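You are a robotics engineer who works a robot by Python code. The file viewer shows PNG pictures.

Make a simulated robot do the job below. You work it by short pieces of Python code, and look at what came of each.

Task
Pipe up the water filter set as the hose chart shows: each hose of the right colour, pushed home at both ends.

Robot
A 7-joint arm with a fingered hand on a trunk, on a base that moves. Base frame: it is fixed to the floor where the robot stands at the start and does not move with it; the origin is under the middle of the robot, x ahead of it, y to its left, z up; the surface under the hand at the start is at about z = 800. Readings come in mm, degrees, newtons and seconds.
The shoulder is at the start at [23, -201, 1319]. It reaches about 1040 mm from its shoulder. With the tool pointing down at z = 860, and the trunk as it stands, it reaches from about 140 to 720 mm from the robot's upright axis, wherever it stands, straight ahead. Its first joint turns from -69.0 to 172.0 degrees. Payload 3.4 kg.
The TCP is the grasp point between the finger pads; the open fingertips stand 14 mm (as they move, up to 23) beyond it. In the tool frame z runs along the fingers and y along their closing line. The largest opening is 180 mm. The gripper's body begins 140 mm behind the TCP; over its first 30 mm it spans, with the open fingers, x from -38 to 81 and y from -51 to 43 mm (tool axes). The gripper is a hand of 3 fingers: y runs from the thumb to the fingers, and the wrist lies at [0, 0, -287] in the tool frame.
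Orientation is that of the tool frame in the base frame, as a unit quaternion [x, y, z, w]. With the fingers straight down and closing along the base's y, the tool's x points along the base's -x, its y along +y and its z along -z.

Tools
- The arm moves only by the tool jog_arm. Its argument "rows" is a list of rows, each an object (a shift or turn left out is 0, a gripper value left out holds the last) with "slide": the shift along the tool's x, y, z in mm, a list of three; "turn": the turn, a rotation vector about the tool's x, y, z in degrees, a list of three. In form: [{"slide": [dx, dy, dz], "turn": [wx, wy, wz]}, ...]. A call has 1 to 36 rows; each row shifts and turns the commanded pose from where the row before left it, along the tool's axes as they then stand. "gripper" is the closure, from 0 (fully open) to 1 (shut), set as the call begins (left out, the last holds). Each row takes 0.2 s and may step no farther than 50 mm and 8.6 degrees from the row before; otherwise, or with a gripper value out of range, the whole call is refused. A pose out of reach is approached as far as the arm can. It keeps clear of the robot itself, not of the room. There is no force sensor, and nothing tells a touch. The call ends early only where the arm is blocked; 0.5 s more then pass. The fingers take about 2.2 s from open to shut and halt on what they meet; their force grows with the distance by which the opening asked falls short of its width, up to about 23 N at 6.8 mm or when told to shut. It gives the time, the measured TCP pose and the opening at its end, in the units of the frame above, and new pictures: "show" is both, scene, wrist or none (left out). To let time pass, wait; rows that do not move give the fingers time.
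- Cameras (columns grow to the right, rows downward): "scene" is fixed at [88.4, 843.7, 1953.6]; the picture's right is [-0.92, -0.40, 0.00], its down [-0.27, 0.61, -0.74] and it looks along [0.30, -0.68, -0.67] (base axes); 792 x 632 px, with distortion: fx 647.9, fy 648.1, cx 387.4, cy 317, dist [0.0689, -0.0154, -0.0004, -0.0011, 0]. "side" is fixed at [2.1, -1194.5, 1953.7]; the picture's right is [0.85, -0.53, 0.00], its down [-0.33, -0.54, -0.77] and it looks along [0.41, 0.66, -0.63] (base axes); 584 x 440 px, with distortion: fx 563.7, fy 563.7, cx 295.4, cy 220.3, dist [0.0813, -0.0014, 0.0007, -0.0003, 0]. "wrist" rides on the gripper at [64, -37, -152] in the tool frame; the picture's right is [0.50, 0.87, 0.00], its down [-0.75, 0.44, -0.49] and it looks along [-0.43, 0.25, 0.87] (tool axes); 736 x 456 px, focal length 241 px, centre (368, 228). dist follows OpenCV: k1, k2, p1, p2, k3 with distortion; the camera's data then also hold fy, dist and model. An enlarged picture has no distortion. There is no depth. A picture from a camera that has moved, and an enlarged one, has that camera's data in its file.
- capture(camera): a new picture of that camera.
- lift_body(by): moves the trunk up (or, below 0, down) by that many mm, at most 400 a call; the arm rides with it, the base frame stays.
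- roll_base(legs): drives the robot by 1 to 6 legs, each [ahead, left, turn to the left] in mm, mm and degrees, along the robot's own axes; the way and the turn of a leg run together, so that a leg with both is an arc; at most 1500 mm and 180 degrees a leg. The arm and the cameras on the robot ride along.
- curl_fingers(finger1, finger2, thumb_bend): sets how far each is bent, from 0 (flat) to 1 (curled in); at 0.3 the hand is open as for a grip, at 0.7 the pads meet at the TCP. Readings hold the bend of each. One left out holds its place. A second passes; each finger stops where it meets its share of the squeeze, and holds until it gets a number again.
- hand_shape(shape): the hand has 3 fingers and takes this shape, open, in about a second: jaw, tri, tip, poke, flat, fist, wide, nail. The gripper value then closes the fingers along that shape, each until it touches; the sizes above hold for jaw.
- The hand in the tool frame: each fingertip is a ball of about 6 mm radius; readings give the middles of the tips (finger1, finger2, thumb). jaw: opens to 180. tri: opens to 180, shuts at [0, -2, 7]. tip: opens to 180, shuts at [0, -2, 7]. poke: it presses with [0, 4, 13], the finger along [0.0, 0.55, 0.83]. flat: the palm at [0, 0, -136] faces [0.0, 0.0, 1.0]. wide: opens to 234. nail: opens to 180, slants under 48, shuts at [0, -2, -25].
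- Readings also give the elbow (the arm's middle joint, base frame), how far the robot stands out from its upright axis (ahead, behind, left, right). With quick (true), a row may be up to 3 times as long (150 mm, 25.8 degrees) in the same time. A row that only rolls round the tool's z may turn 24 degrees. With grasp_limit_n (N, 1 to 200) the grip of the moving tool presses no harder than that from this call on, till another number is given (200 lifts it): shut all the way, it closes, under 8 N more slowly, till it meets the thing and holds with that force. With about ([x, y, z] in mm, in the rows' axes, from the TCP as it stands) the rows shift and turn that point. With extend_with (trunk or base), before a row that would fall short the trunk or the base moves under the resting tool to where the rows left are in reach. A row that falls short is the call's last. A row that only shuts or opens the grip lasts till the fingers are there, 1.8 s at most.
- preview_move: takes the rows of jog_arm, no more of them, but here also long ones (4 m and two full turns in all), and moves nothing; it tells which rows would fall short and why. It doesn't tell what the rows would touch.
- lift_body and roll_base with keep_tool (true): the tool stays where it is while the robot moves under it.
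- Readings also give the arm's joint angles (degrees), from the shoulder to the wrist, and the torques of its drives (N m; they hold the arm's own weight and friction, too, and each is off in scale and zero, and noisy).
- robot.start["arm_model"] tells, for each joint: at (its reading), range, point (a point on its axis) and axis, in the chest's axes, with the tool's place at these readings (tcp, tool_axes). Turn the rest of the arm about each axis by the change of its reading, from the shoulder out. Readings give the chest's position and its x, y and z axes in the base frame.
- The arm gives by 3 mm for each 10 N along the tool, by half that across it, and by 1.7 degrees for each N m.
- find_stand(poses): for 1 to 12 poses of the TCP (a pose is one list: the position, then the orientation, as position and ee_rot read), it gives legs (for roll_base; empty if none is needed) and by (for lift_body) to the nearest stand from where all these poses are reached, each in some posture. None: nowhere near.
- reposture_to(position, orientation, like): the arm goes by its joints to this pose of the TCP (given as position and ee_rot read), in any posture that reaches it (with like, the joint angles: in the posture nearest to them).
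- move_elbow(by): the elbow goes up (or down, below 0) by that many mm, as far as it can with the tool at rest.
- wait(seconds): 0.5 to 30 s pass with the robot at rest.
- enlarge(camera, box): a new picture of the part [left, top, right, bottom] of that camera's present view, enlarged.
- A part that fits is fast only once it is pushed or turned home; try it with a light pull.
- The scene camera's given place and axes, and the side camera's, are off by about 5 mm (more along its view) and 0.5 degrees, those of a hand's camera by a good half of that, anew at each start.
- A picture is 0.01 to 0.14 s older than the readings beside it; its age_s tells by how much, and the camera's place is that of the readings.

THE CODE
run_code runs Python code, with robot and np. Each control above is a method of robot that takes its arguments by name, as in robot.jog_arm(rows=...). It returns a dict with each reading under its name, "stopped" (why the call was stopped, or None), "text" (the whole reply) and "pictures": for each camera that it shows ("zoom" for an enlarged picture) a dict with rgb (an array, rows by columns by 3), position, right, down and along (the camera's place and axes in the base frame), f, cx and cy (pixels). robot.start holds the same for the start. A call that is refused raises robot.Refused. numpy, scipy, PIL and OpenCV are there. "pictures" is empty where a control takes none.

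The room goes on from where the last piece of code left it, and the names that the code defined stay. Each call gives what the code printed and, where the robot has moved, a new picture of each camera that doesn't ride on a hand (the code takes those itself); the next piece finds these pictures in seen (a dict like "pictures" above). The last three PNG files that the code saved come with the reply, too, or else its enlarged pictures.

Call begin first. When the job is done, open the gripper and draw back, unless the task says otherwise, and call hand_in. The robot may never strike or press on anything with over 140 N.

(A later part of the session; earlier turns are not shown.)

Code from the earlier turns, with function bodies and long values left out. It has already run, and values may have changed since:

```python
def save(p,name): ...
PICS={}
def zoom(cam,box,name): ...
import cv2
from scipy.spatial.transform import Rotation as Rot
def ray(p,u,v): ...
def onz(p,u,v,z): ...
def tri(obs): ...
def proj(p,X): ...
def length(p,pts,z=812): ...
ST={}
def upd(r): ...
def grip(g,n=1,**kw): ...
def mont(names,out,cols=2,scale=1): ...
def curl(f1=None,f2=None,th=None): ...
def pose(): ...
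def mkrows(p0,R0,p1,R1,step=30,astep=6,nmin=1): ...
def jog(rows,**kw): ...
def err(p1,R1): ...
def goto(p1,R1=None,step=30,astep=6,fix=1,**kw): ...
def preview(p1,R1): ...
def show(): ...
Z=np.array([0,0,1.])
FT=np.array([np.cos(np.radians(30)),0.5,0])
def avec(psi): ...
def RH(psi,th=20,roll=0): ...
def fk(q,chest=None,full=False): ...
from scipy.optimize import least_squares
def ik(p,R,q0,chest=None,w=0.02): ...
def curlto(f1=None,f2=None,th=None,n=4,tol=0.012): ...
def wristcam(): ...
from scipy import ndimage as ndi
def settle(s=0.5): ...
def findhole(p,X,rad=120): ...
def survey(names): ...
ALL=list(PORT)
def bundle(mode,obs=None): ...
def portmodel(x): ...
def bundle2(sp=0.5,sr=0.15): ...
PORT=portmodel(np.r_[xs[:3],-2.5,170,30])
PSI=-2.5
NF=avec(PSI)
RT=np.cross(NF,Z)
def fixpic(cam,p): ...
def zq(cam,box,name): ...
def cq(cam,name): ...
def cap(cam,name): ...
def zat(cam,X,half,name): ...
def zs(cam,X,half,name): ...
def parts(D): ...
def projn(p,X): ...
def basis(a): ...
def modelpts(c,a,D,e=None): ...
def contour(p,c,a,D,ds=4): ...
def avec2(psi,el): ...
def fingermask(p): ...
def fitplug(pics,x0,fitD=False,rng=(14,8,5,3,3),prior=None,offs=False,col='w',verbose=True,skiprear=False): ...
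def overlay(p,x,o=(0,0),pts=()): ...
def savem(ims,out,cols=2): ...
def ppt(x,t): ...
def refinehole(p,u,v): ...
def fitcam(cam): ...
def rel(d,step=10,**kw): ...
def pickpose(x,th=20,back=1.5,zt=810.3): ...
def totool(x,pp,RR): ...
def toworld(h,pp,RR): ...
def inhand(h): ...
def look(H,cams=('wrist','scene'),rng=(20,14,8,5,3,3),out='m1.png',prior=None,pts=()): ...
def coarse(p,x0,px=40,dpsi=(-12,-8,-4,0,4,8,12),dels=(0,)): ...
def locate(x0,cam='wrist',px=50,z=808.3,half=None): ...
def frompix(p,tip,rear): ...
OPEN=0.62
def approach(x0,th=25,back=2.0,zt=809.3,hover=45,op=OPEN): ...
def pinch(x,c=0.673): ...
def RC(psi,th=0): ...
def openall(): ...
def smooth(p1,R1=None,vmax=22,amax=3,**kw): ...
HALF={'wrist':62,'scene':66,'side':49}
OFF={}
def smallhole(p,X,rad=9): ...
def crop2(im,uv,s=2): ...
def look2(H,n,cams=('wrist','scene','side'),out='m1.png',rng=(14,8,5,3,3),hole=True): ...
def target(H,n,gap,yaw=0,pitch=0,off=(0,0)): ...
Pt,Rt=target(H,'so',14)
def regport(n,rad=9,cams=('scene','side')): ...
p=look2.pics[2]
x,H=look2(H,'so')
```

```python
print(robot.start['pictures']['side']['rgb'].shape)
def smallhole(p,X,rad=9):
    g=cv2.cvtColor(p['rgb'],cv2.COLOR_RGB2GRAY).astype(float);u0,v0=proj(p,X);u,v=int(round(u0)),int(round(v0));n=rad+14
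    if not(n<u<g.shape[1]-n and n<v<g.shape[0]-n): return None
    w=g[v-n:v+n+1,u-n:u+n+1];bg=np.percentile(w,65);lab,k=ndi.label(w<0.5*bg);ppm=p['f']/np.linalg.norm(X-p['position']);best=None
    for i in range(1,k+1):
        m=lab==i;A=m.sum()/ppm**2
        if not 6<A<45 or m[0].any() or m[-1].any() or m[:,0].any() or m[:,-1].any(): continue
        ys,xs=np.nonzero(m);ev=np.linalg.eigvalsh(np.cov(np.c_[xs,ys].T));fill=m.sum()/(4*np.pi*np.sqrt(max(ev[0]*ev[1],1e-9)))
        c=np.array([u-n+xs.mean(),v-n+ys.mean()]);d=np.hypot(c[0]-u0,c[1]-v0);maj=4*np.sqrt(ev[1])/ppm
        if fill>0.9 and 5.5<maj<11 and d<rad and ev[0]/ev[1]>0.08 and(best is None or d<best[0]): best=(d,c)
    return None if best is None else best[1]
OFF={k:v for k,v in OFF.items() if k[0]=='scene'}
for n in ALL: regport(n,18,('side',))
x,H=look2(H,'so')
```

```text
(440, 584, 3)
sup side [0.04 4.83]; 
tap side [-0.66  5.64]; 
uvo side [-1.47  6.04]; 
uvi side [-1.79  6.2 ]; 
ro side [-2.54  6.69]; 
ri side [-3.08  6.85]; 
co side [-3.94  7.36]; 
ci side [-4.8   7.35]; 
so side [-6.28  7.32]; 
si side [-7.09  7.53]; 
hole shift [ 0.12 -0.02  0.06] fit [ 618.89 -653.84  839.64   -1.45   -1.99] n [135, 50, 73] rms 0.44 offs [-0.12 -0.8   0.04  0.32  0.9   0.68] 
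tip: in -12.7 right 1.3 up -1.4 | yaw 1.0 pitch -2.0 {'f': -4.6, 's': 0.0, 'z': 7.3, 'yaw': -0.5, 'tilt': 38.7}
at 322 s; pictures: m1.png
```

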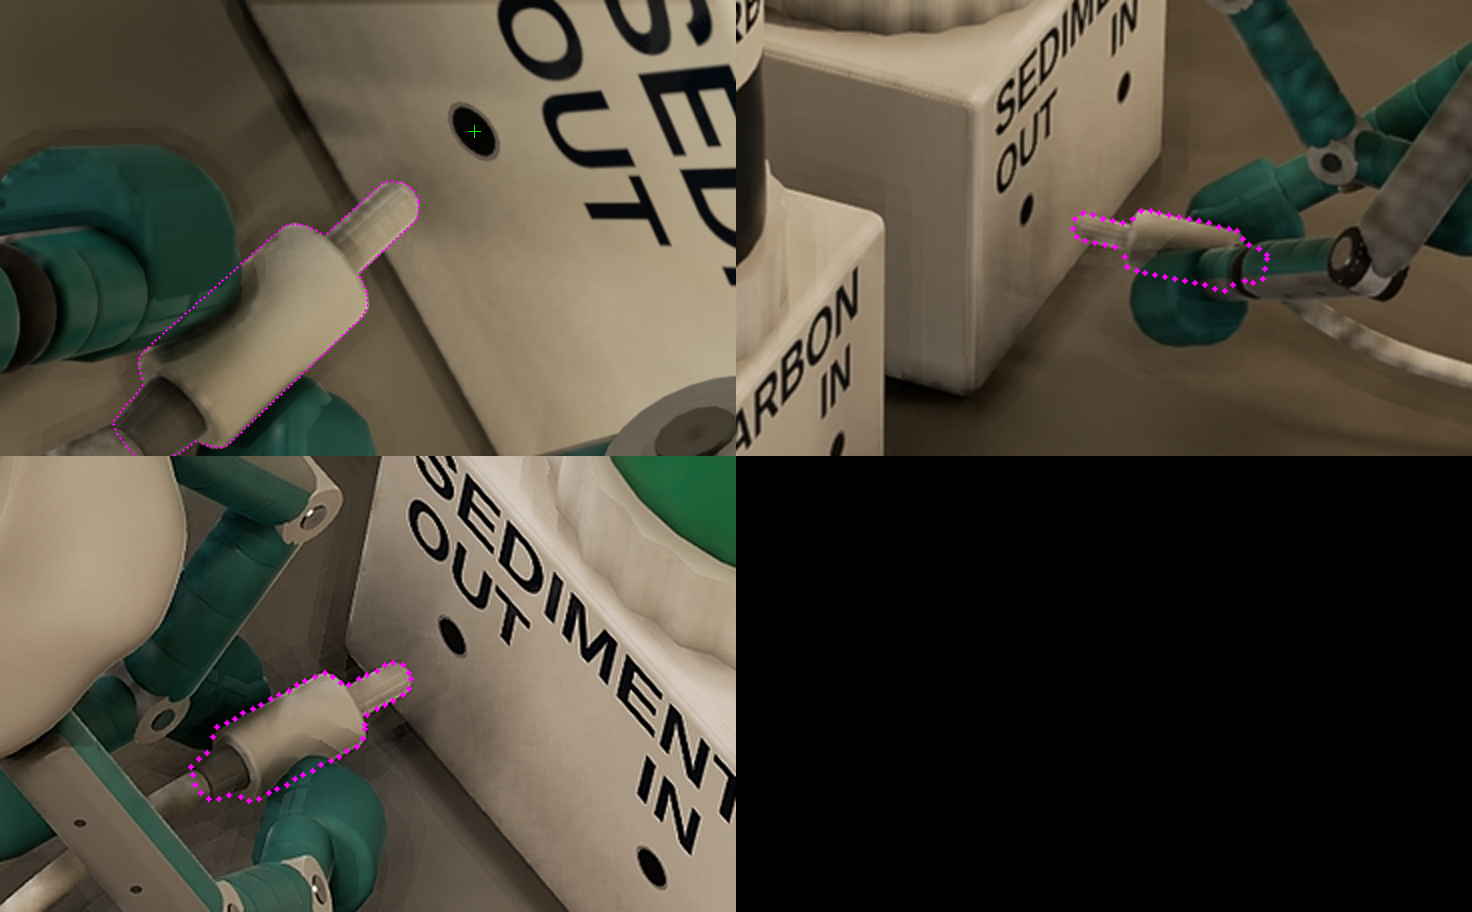

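```python
def adjust(x,H,n,gap,ang=True,off=(0,0),step=4,lat=1.0):
    pp,RR=pose();a=avec2(x[3],x[4]);tip=ppt(x,29);tgt=PORT[n]-NF*gap+RT*off[0]+Z*off[1]
    ax=np.cross(a,NF);dR=Rot.from_rotvec(ax/max(np.linalg.norm(ax),1e-9)*np.arcsin(min(1,np.linalg.norm(ax)))*(1 if ang else 0)).as_matrix()
    d=tgt-tip;d=NF*(d@NF)+lat*(d-NF*(d@NF));tm=pp+RR@(H[0]+29*H[1])
    return jog(mkrows(pp,RR,tm+d+dR@(pp-tm),dR@RR,step,1.5))
adjust(x,H,'so',5.5);settle();x,H=look2(H,'so',out=None);t0=np.array(ST['joint torques'])
adjust(x,H,'so',2,ang=False);settle();x,H=look2(H,'so',out='m1.png',hole=False);print(ST['joint torques'])
```

```text
hole shift [ 0.09 -0.19  0.14] fit [ 626.26 -651.76  840.59   -2.21   -0.76] n [129, 47, 72] rms 0.51 offs [ 0.01 -0.54 -0.08  0.36  0.71  1.11] 
tip: in -5.5 right -0.7 up 0.2 | yaw 0.3 pitch -0.8 {'f': -4.6, 's': -0.1, 'z': 7.2, 'yaw': -0.8, 'tilt': 39.2}
fit [ 630.09 -653.82  839.93   -1.     -0.22] n [135, 54, 75] rms 0.49 offs [-2.64 -1.07  0.33 -0.36  0.26  0.04] 
tip: in -1.5 right 0.5 up -0.2 | yaw 1.5 pitch -0.2 {'f': -4.3, 's': 0.1, 'z': 7.1, 'yaw': -2.3, 'tilt': 38.6}
[13.92, 11.98, 8.17, -0.28, -0.92, 0.75, -0.08]
at 325 s; pictures: scene, side, m1.png
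```

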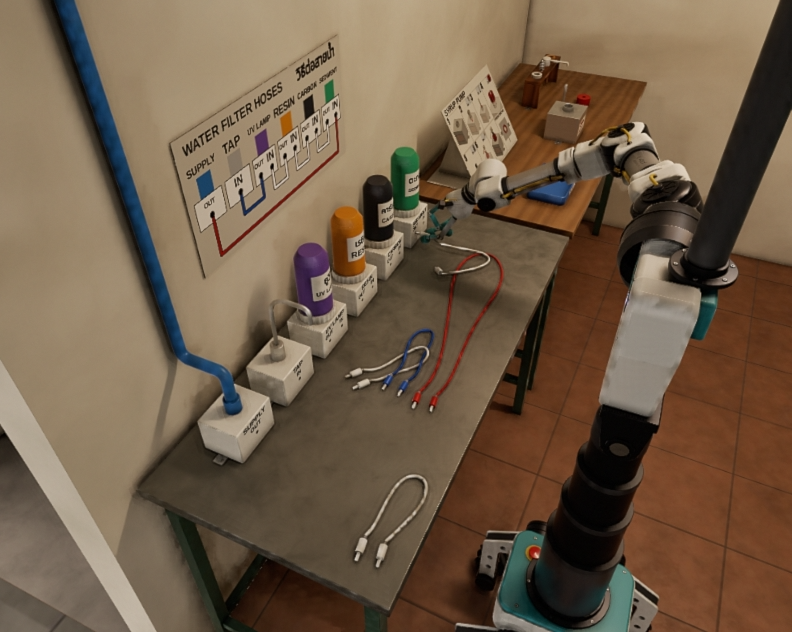

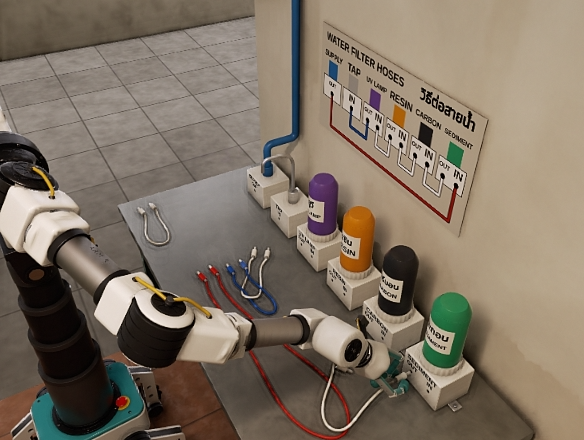

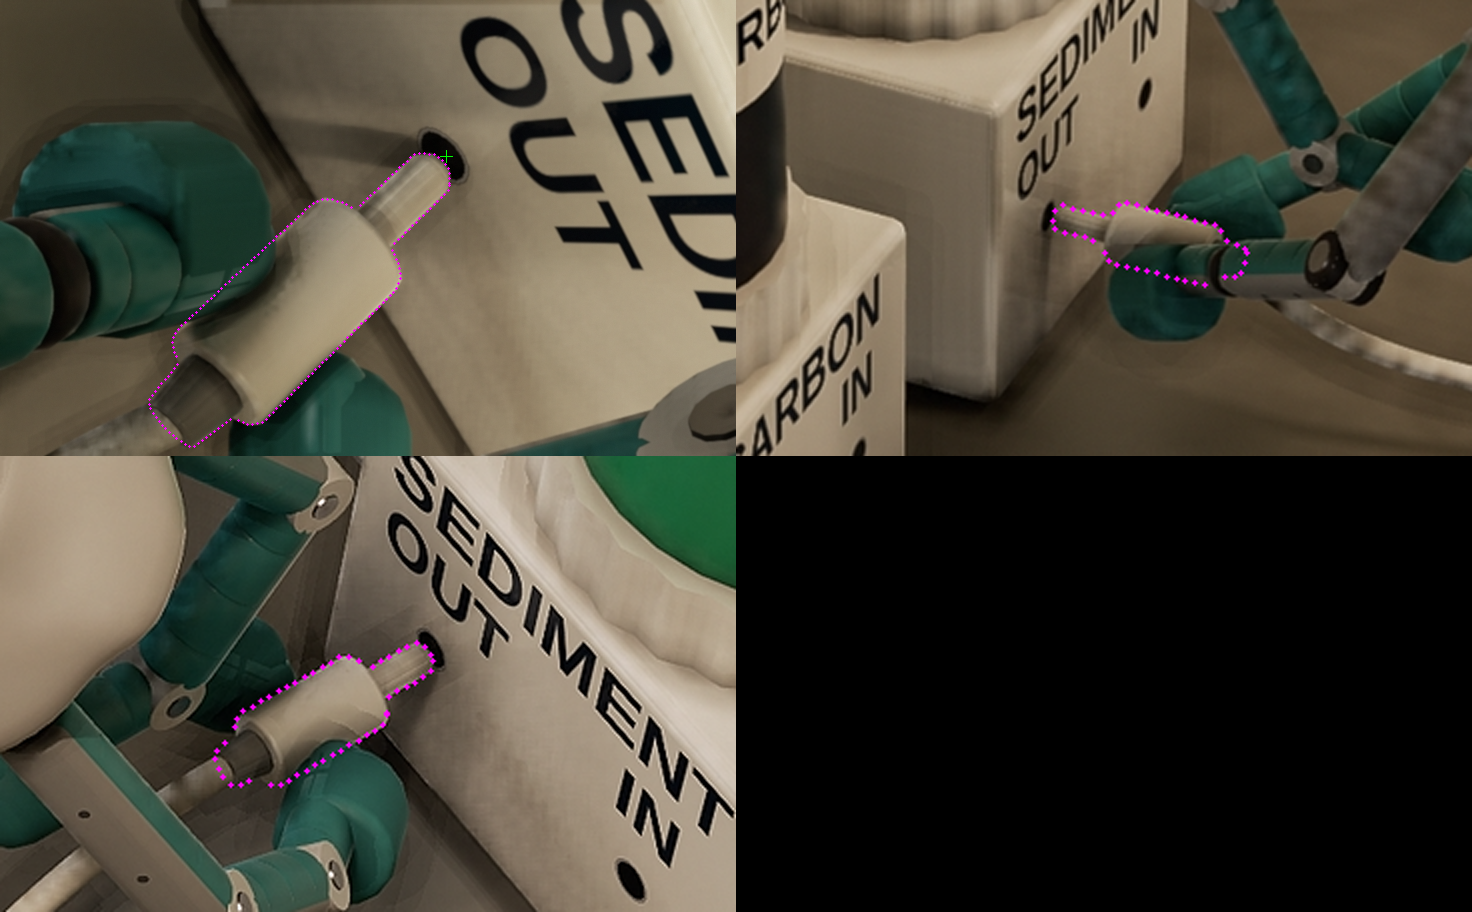

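```python
_contour=contour
def contour(p,c,a,D,ds=4):
    C=_contour(p,c,a,D,ds);mp=modelpts(c,a,D);st=np.cumsum([0]+[len(m) for m in mp]);M=np.concatenate(mp);k=C[:,0].astype(int)
    X=M[st[k]+C[:,1].astype(int)]*(1-C[:,3:4])+M[st[k]+C[:,2].astype(int)]*C[:,3:4]
    return C[~(((X-PORT['so'])@NF>-0.8)&(C[:,0]==1))]
def force(t0):
    q=np.array(ST['joint angles'],float);p0,_=fk(q);J=np.array([(fk(q+np.eye(7)[i]*0.01)[0]-p0)/np.radians(0.01)/1000 for i in range(7)])
    w=np.array([1,1,1.5,1.5,4,4,4]);F=np.linalg.lstsq(J*w[:,None],(np.array(ST['joint torques'])-t0)*w,rcond=None)[0];return np.array([F@NF,F@RT,F[2]]).round(1)
t0=np.array(ST['joint torques']);ims=[]
for k in range(3):
    rel(NF*4,step=2);x,H=look2(H,'so',out=None,hole=False);print('  F',force(t0),(pose()[0]-PORT['so'])@NF,ST['fingertips'][1:]);ims.append(look2.ims[0])
    if abs(x[4])>6 or abs(x[3]-PSI)>6: break
savem(ims+[look2.ims[2]],'m1.png')
```

```text
fit [ 634.19 -653.17  840.15    0.22    0.92] n [111, 47, 56] rms 0.43 offs [ 0.21 -2.72  0.23  0.33  0.84  0.57] 
tip: in 2.5 right -0.9 up 0.6 | yaw 2.7 pitch 0.9 {'f': -4.8, 's': 0.1, 'z': 7.3, 'yaw': -3.9, 'tilt': 37.4}
  F [0.4 0.8 0.4] -27.94640290233579 [[-12.1, 7.6, 7.3], [0.5, -13.6, 6.6]]
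fit [ 635.44 -654.51  840.1     0.64    1.86] n [102, 42, 54] rms 0.49 offs [ 0.27  0.44 -0.35  1.59  0.83  0.66] 
tip: in 3.8 right 0.2 up 1.0 | yaw 3.1 pitch 1.9 {'f': -5.2, 's': -0.4, 'z': 7.4, 'yaw': -4.3, 'tilt': 36.5}
  F [1.7 0.2 0.8] -25.726687121173107 [[-12.9, 6.8, 7.3], [0.5, -13.6, 6.6]]
fit [ 636.47 -654.04  839.5     0.06    2.83] n [99, 37, 52] rms 0.45 offs [-0.28  0.87 -0.52  0.99  1.45  0.56] 
tip: in 4.8 right -0.1 up 0.9 | yaw 2.6 pitch 2.8 {'f': -6.4, 's': -0.8, 'z': 6.9, 'yaw': -3.6, 'tilt': 35.3}
  F [ 4.7  0.4 -0. ] -23.702419045590187 [[-13.1, 5.0, 7.6], [0.7, -14.1, 7.3]]
at 329 s; pictures: scene, side, m1.png
```

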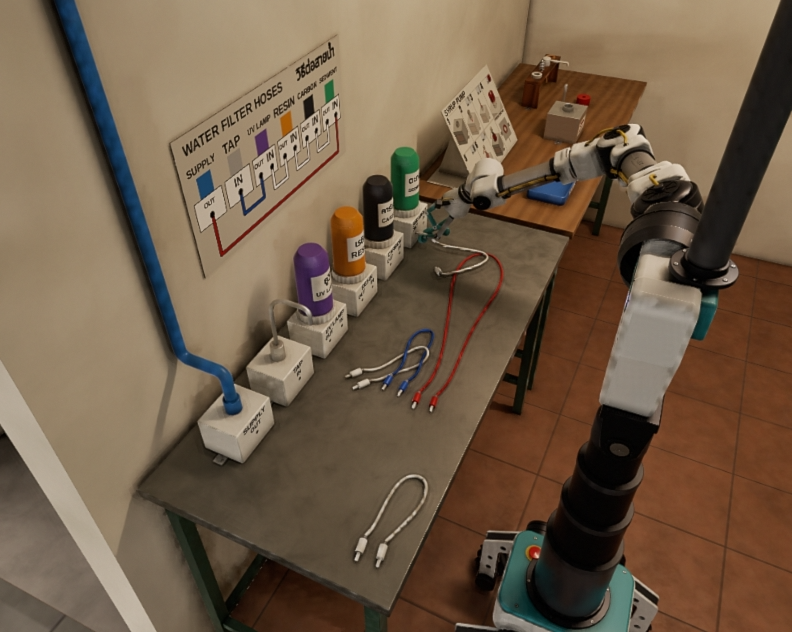

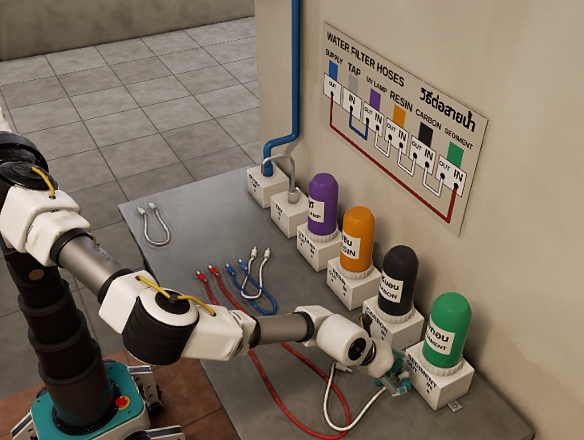

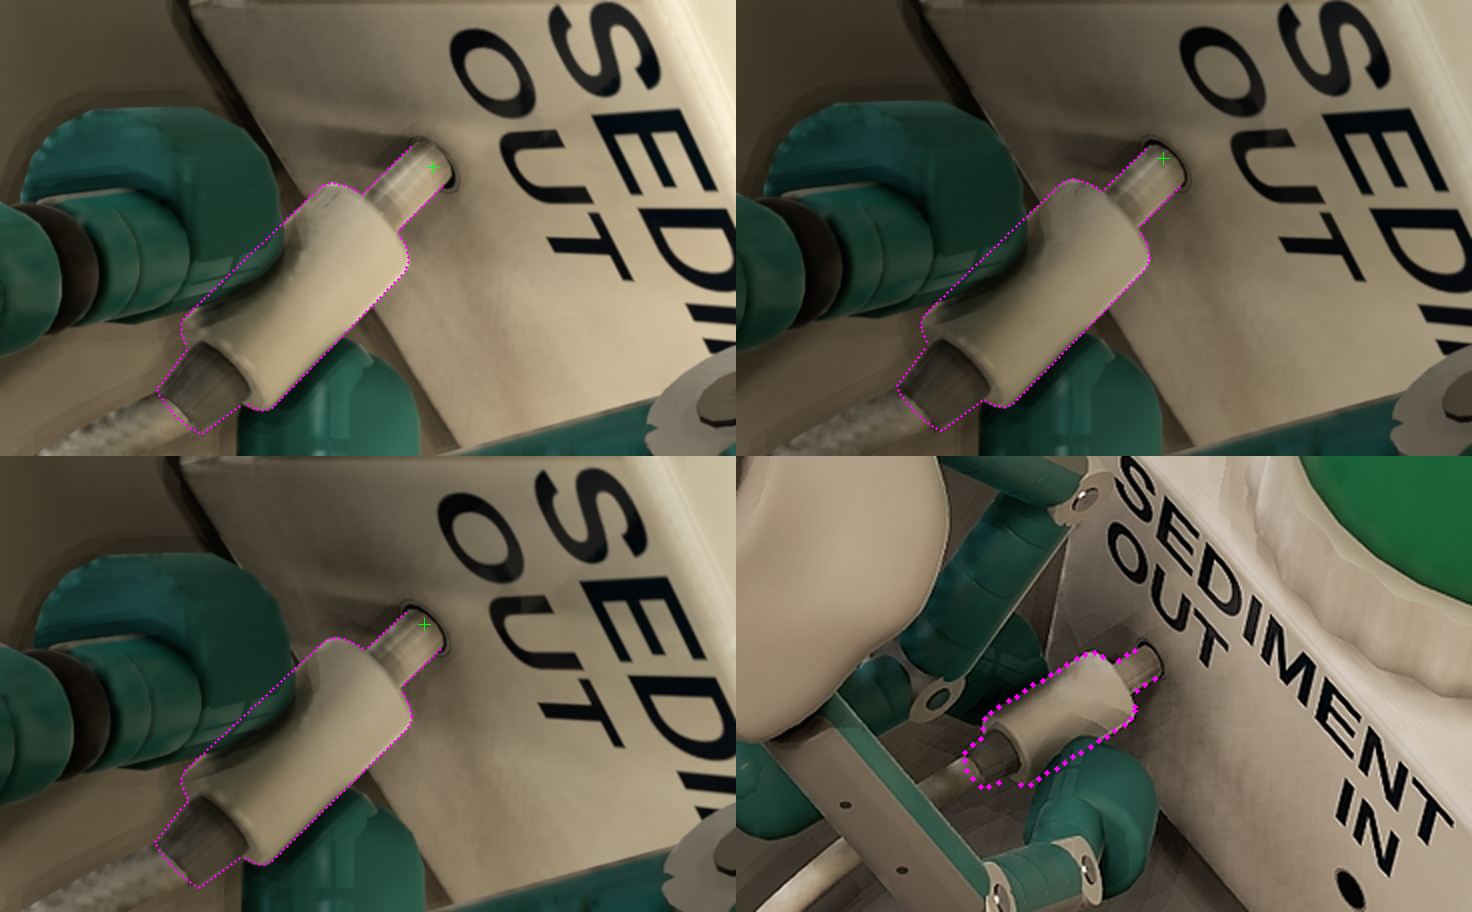

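```python
r=curl(None,0.683,0.683);print(r['fingertips'][1:],r['bend']);x,H=look2(H,'so',out=None,hole=False);ims=[look2.ims[0]]
for k in range(3):
    cen=x[:3]-PORT['so'];lat=-(cen-NF*(cen@NF));lat=np.clip(lat,-1,1)*0.8
    rel(NF*3+lat,step=1.5);x,H=look2(H,'so',out=None,hole=False);print('  F',force(t0),(pose()[0]-PORT['so'])@NF,ST['fingertips'][1:]);ims.append(look2.ims[0])
    if abs(x[4])>7 or abs(x[3]-PSI)>7 or inhand(H)['f']<-11: break
savem(ims,'m1.png')
```

```text
[[-12.3, 7.5, 7.9], [0.2, -13.3, 6.4]] [1.0, 0.66, 0.67]
fit [ 636.84 -654.07  839.13    0.08    2.72] n [107, 31, 54] rms 0.48 offs [-0.63 -0.16 -0.11  0.25  0.71  0.25] 
tip: in 5.2 right -0.0 up 0.5 | yaw 2.6 pitch 2.7 {'f': -8.8, 's': 0.2, 'z': 5.1, 'yaw': -3.5, 'tilt': 35.8}
fit [ 636.47 -653.41  839.72   -0.11    2.  ] n [109, 29, 49] rms 0.61 offs [-2.99 -1.64 -0.14 -0.05  2.38  1.29] 
tip: in 4.8 right -0.6 up 0.7 | yaw 2.4 pitch 2.0 {'f': -9.3, 's': 0.5, 'z': 4.7, 'yaw': -3.2, 'tilt': 36.3}
  F [3.8 1.  0.3] -19.68483623436215 [[-11.5, 7.5, 7.9], [0.2, -13.3, 6.4]]
fit [ 637.35 -653.34  838.59   -1.27    2.91] n [101, 25, 50] rms 0.54 offs [-2.75 -3.81  0.16 -0.18  0.61  0.25] 
tip: in 5.7 right -0.1 up 0.1 | yaw 1.2 pitch 2.9 {'f': -11.3, 's': 0.5, 'z': 4.0, 'yaw': -1.8, 'tilt': 35.4}
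  F [5.  1.  0.5] -17.751749103464377 [[-13.6, 6.4, 7.7], [0.2, -13.3, 6.4]]
at 332 s; pictures: scene, side, m1.png
```

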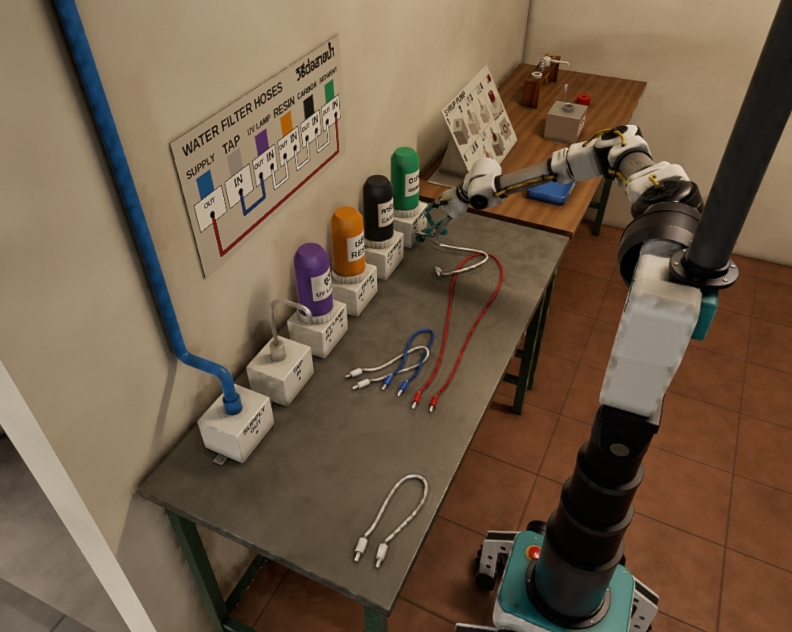

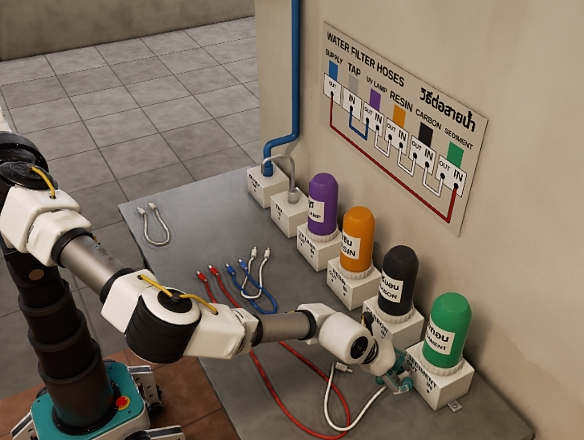

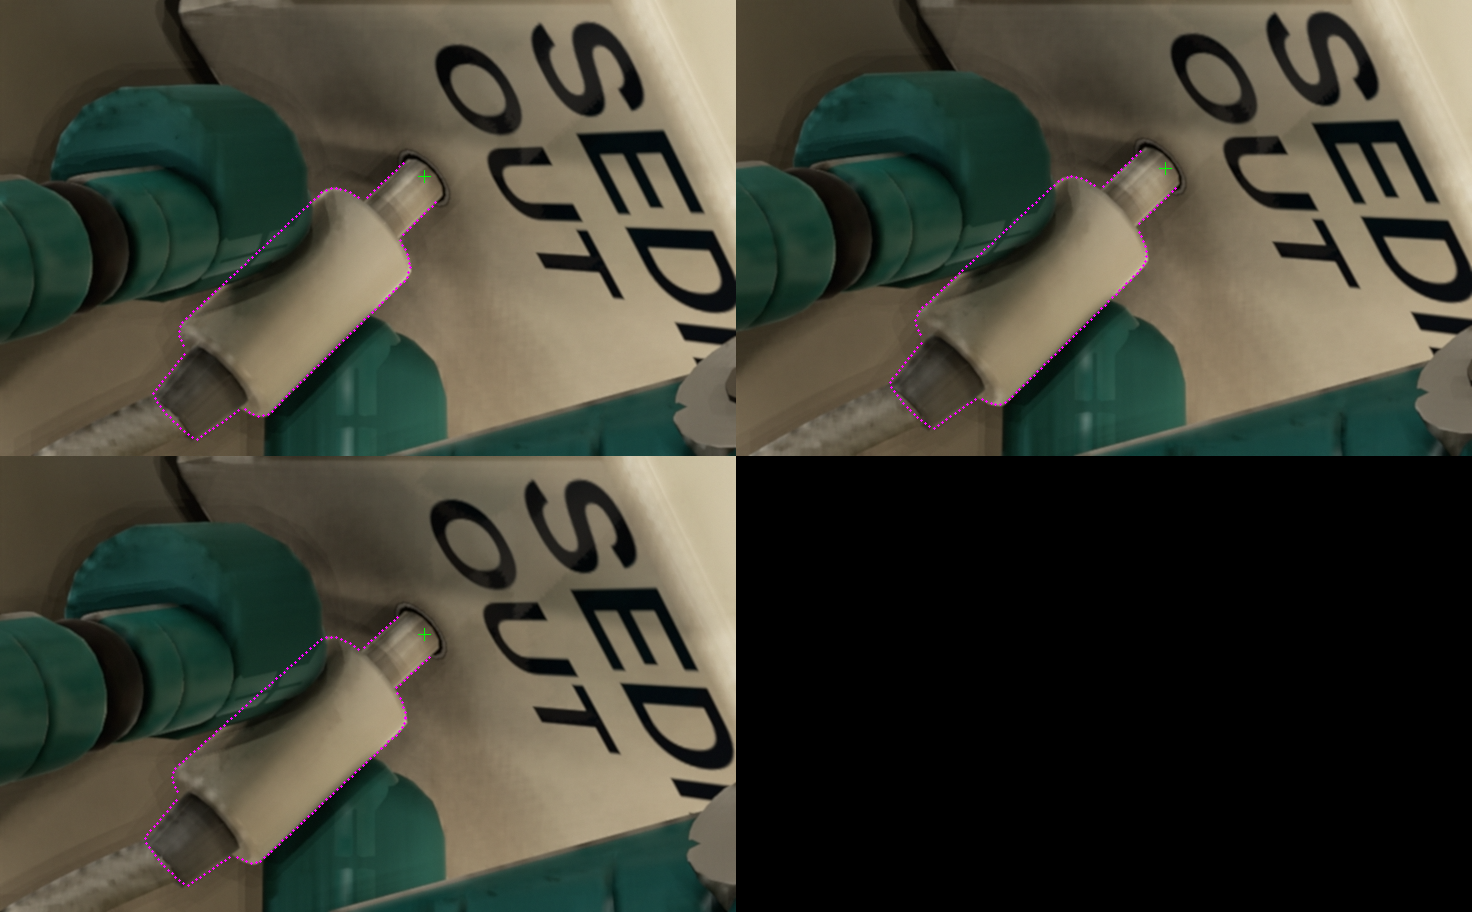

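```python
jog([{}],grasp_limit_n=200)
r=curl(None,0.70,0.69);print(r['fingertips'][1:],r['bend']);x,H=look2(H,'so',out=None,hole=False);print('  F',force(t0));ims=[look2.ims[0]]
for k in range(3):
    cen=x[:3]-PORT['so'];lat=-(cen-NF*(cen@NF));lat=np.clip(lat,-1.5,1.5)*0.8
    rel(NF*3+lat,step=1.5);x,H=look2(H,'so',out=None,hole=False);print('  F',force(t0),(pose()[0]-PORT['so'])@NF,ST['fingertips'][1:]);ims.append(look2.ims[0])
    if abs(x[4])>7 or abs(x[3]-PSI)>7 or inhand(H)['f']<-14: break
savem(ims,'m1.png')
```

```text
[[-11.5, 6.9, 11.0], [-0.2, -11.8, 9.1]] [1.0, 0.66, 0.69]
fit [ 637.91 -652.83  838.37   -1.17    5.87] n [79, 16, 30] rms 0.49 offs [-2.81  0.09 -0.12 -0.03  0.57  0.08] 
tip: in 6.1 right -0.7 up 1.3 | yaw 1.3 pitch 5.9 {'f': -13.3, 's': 0.5, 'z': 5.6, 'yaw': -1.9, 'tilt': 32.6}
  F [ 4.4  0.8 -2.2]
fit [ 638.32 -653.67  839.55   -0.37    2.27] n [82, 15, 44] rms 0.5 offs [-1.12 -1.62 -0.03  0.08  1.21  1.15] 
tip: in 6.6 right -0.3 up 0.7 | yaw 2.1 pitch 2.3 {'f': -13.8, 's': 1.6, 'z': 3.7, 'yaw': -3.1, 'tilt': 36.0}
  F [ 7.1  2.7 -1.8] -13.981537493872452 [[-10.5, 8.3, 9.3], [-1.0, -11.4, 6.3]]
fit [ 641.07 -653.9   840.02   -0.13    0.89] n [59, 11, 33] rms 0.56 offs [-0.33 -1.65  0.09  0.18  0.88  0.7 ] 
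tip: in 9.4 right -0.3 up 0.5 | yaw 2.4 pitch 0.9 {'f': -13.8, 's': 1.8, 'z': 3.1, 'yaw': -3.4, 'tilt': 37.3}
  F [4.8 1.4 0.5] -11.097383467494685 [[-10.5, 9.0, 9.5], [0.1, -10.0, 7.1]]
fit [ 641.96 -653.4   840.79   -1.27    0.26] n [62, 10, 35] rms 0.6 offs [-0.34 -3.78  0.17  0.17  1.27  1.13] 
tip: in 10.3 right -0.3 up 0.9 | yaw 1.2 pitch 0.3 {'f': -14.5, 's': 2.0, 'z': 2.8, 'yaw': -2.1, 'tilt': 37.9}
  F [7.8 1.  0.7] -9.025553834591964 [[-11.0, 7.3, 8.7], [0.1, -10.0, 7.1]]
at 337 s; pictures: scene, side, m1.png
```

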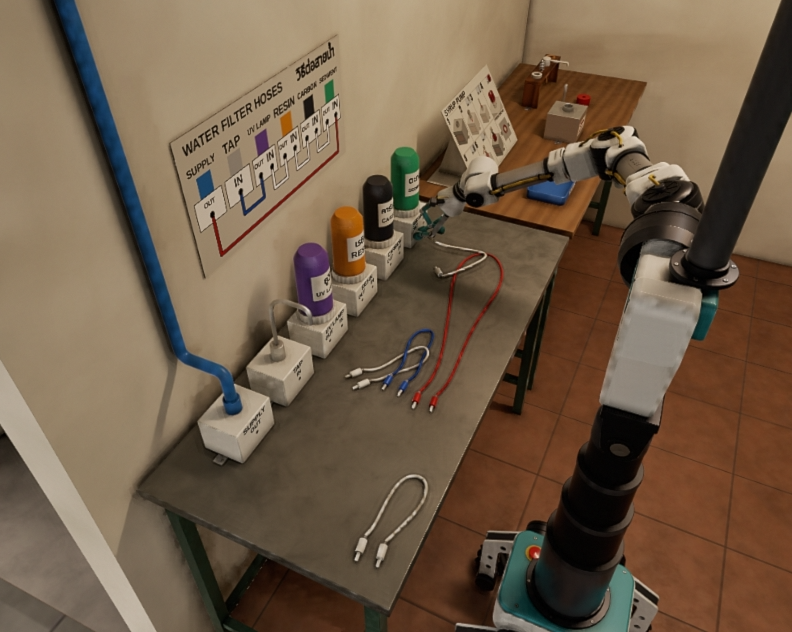

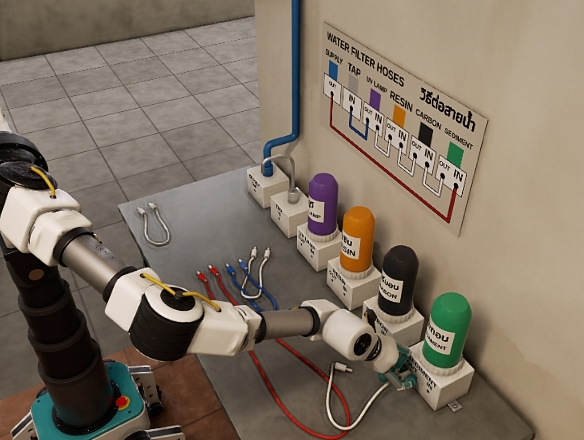

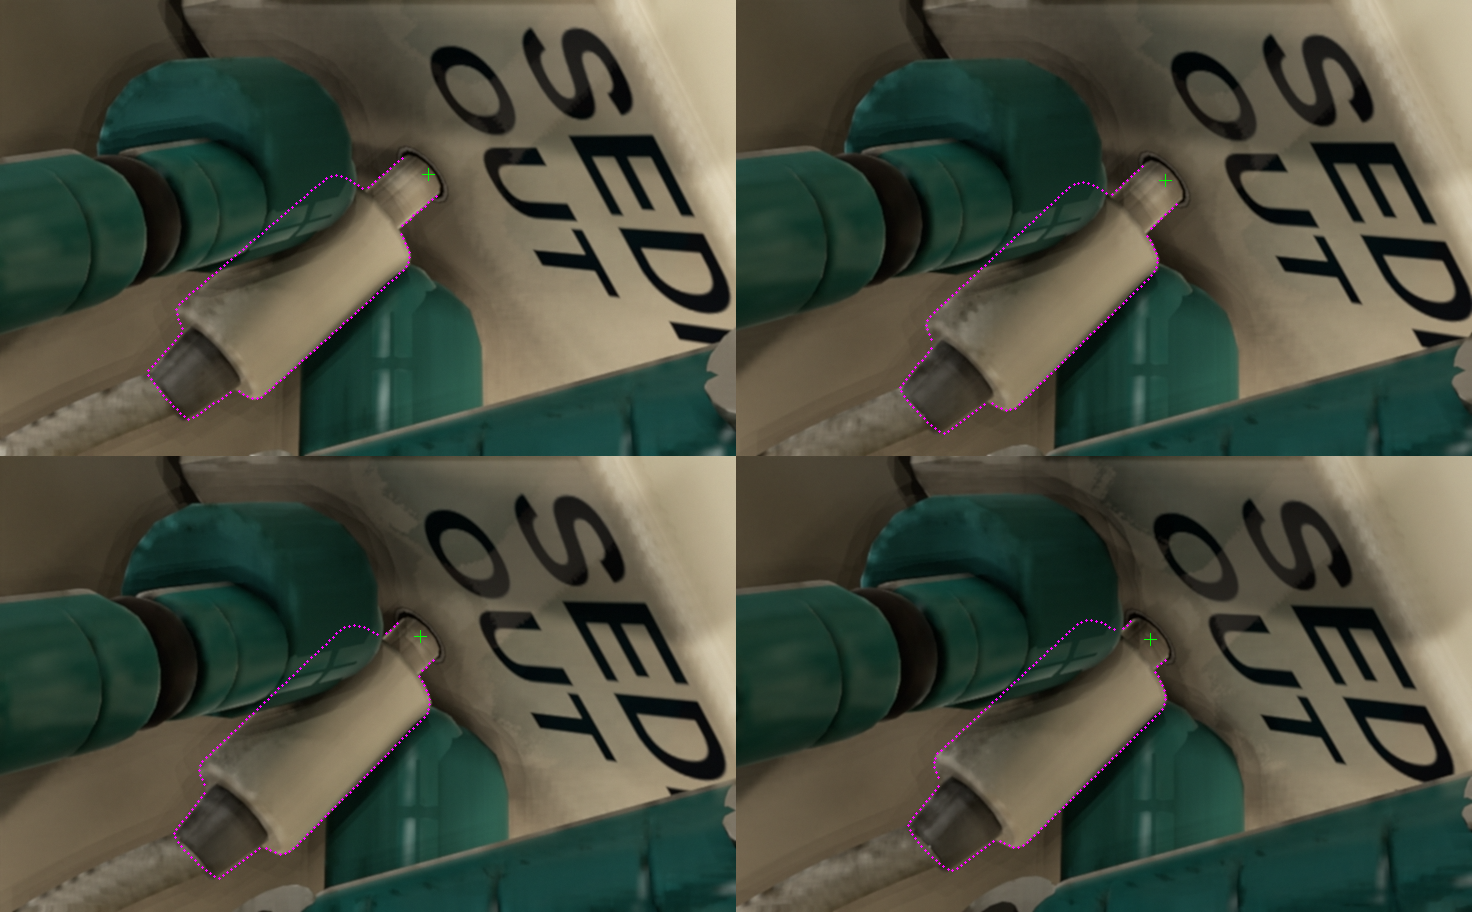

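```python
rel(-NF*3,step=1.5);curl(None,0.63,0.63);x,H=look2(H,'so',out=None,hole=False);ims=[look2.ims[0]];print(ST['fingertips'][1:])
def tomid(tgt,r=11.0,step=4):
    p=zat('wrist',tgt,62,'t');tp,tR=p['tp'],p['tR'];d=tgt-(tp+tR@(-r/2*FT+7*Z));return rel(d,step=step)
tomid(ppt(x,-20.5));curl(None,0.682,0.682);print(ST['fingertips'][1:]);settle()
pp,RR=pose();H=totool(x,pp,RR);x,H=look2(H,'so',out=None,hole=False);t0=np.array(ST['joint torques'])
savem(ims+look2.ims,'m1.png')
```

```text
fit [ 642.5  -653.34  840.66   -1.61   -0.03] n [119, 12, 80] rms 0.47 offs [ 1.13 -6.68  0.27  0.55  0.64  1.45] 
tip: in 10.8 right -0.2 up 0.6 | yaw 0.9 pitch -0.0 {'f': -15.7, 's': 1.8, 'z': 1.4, 'yaw': -1.5, 'tilt': 38.5}
[[-19.2, 11.4, 7.7], [-0.1, -22.7, 7.4]]
[[-10.0, 6.5, 6.8], [0.0, -11.4, 7.2]]
fit [ 642.01 -652.61  840.88   -1.55   -0.13] n [121, 56, 72] rms 0.53 offs [-1.01 -1.2  -0.07  0.06  2.47  2.58] 
tip: in 10.3 right -0.9 up 0.8 | yaw 1.0 pitch -0.1 {'f': 10.5, 's': -0.7, 'z': 20.7, 'yaw': -1.6, 'tilt': 38.6}
at 343 s; pictures: scene, side, m1.png
```

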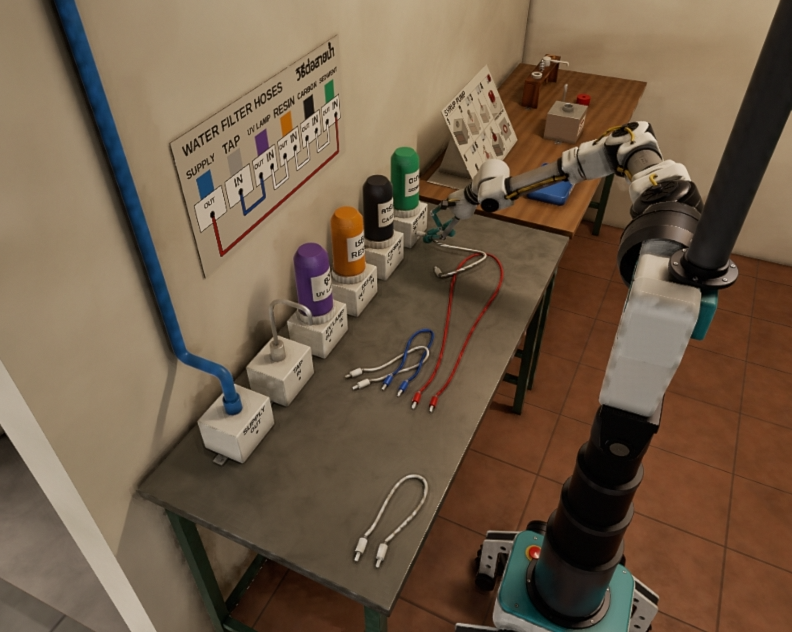

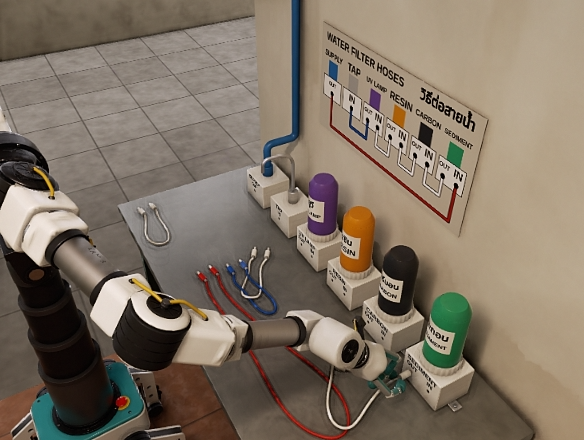

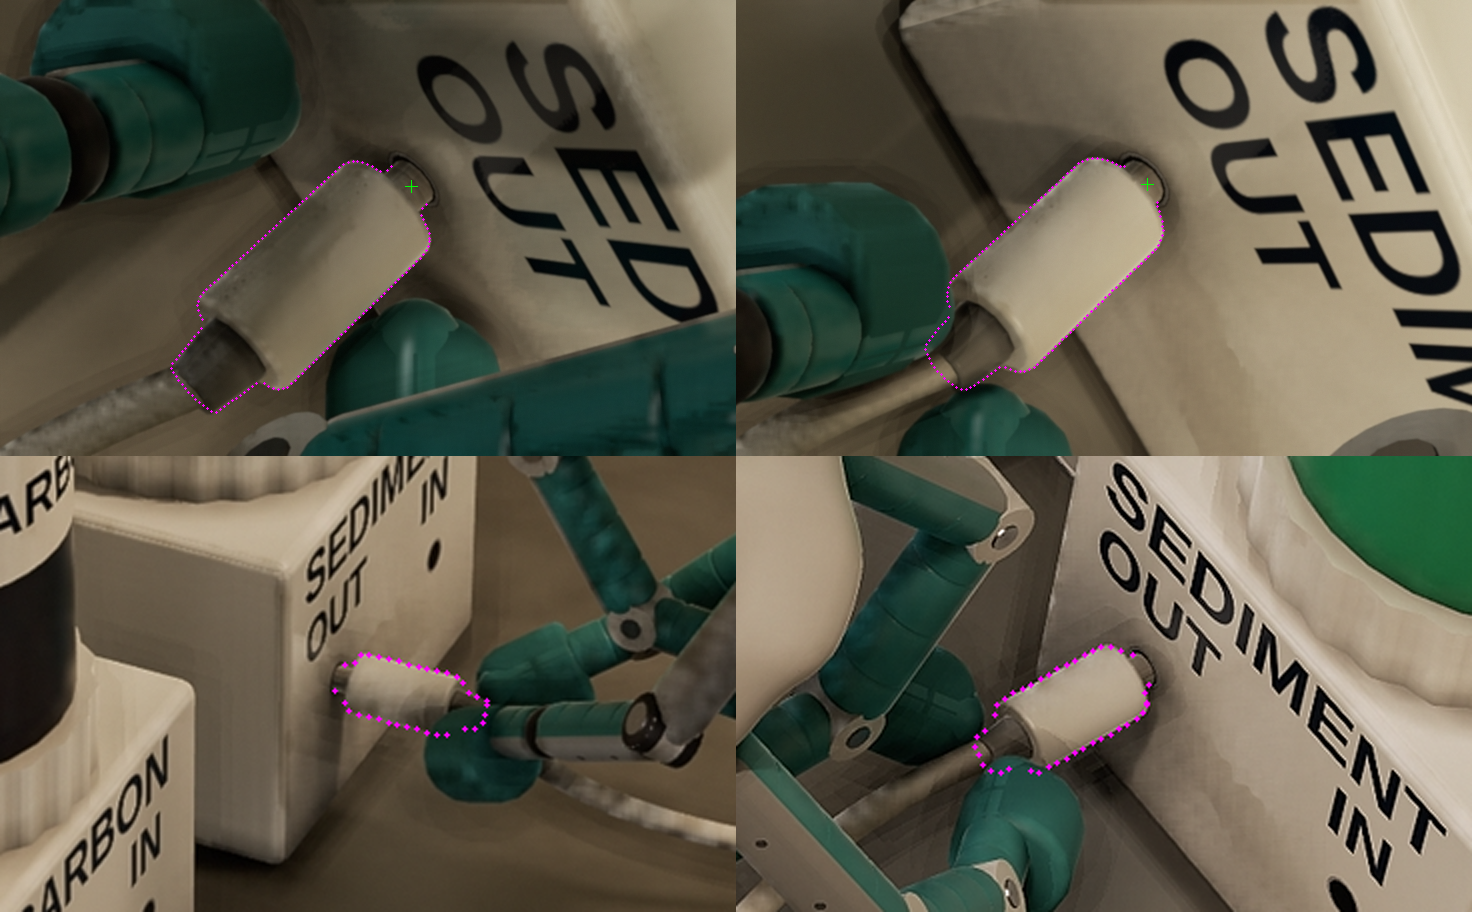

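```python
curl(None,0.692,0.692);print(ST['fingertips'][1:]);ims=[]
def look3(x,n,adv=0,cams=('wrist','scene','side')):
    pp,RR=pose();xx=x.copy();xx[:3]+=NF*adv;return look2(totool(xx,pp,RR),n,cams=cams,out=None,hole=False)
for k in range(8):
    rel(NF*3,step=1.5);x,H=look3(x,'so',0.7);F=force(t0);print('  F',F,round((pose()[0]-PORT['so'])@NF,1),ST['fingertips'][1:]);ims.append(look2.ims[0])
    if F[0]>15 or inhand(H)['f']<2.5: break
savem(ims[-2:]+look2.ims[1:],'m1.png')
```

```text
[[-8.5, 5.7, 6.2], [0.0, -7.9, 6.7]]
fit [ 642.36 -653.77  840.27   -0.41   -0.32] n [116, 52, 69] rms 0.42 offs [-1.58 -2.43  0.12 -0.14  0.87  0.59] 
tip: in 10.7 right -0.3 up 0.1 | yaw 2.1 pitch -0.3 {'f': 11.0, 's': -0.1, 'z': 19.3, 'yaw': -3.2, 'tilt': 38.6}
  F [4.6 0.5 0.4] -38.8 [[-8.5, 5.7, 6.2], [0.0, -7.9, 6.7]]
fit [ 642.75 -653.27  838.28   -2.1     2.47] n [105, 43, 61] rms 0.55 offs [-7.05  1.15 -0.06 -1.36 -0.02 -1.37] 
tip: in 11.1 right 0.0 up -0.5 | yaw 0.4 pitch 2.5 {'f': 7.7, 's': -0.8, 'z': 20.5, 'yaw': -0.9, 'tilt': 35.8}
  F [ 2.6 -1.9  1.1] -36.7 [[-8.4, 3.9, 8.5], [-0.1, -10.7, 8.7]]
fit [ 642.83 -653.87  839.58   -0.54    0.8 ] n [101, 47, 59] rms 0.41 offs [-1.62 -1.01  0.1  -0.36  0.25  0.11] 
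tip: in 11.2 right -0.2 up -0.0 | yaw 2.0 pitch 0.8 {'f': 7.6, 's': -0.2, 'z': 18.1, 'yaw': -2.9, 'tilt': 37.3}
  F [ 9.3  2.  -1.3] -35.4 [[-9.5, 6.1, 6.9], [-0.4, -8.4, 6.3]]
fit [ 643.87 -653.37  837.99   -1.55    2.31] n [101, 46, 59] rms 0.54 offs [-1.87 -1.2   0.91 -2.21  0.03 -1.08] 
tip: in 12.2 right -0.2 up -0.8 | yaw 0.9 pitch 2.3 {'f': 6.2, 's': -1.5, 'z': 19.7, 'yaw': -1.7, 'tilt': 35.6}
  F [11.2 -0.2 -0.4] -33.3 [[-9.6, 2.9, 8.5], [0.7, -12.3, 8.5]]
fit [ 643.6  -653.78  839.72   -0.3     0.98] n [98, 46, 57] rms 0.46 offs [-6.03 -1.59 -0.03 -0.27  1.    0.62] 
tip: in 11.9 right -0.4 up 0.2 | yaw 2.2 pitch 1.0 {'f': 8.0, 's': 0.2, 'z': 18.3, 'yaw': -3.2, 'tilt': 36.8}
  F [17.4  3.  -1.8] -34.8 [[-9.1, 5.6, 8.9], [-0.1, -8.9, 6.4]]
at 349 s; pictures: scene, side, m1.png
```

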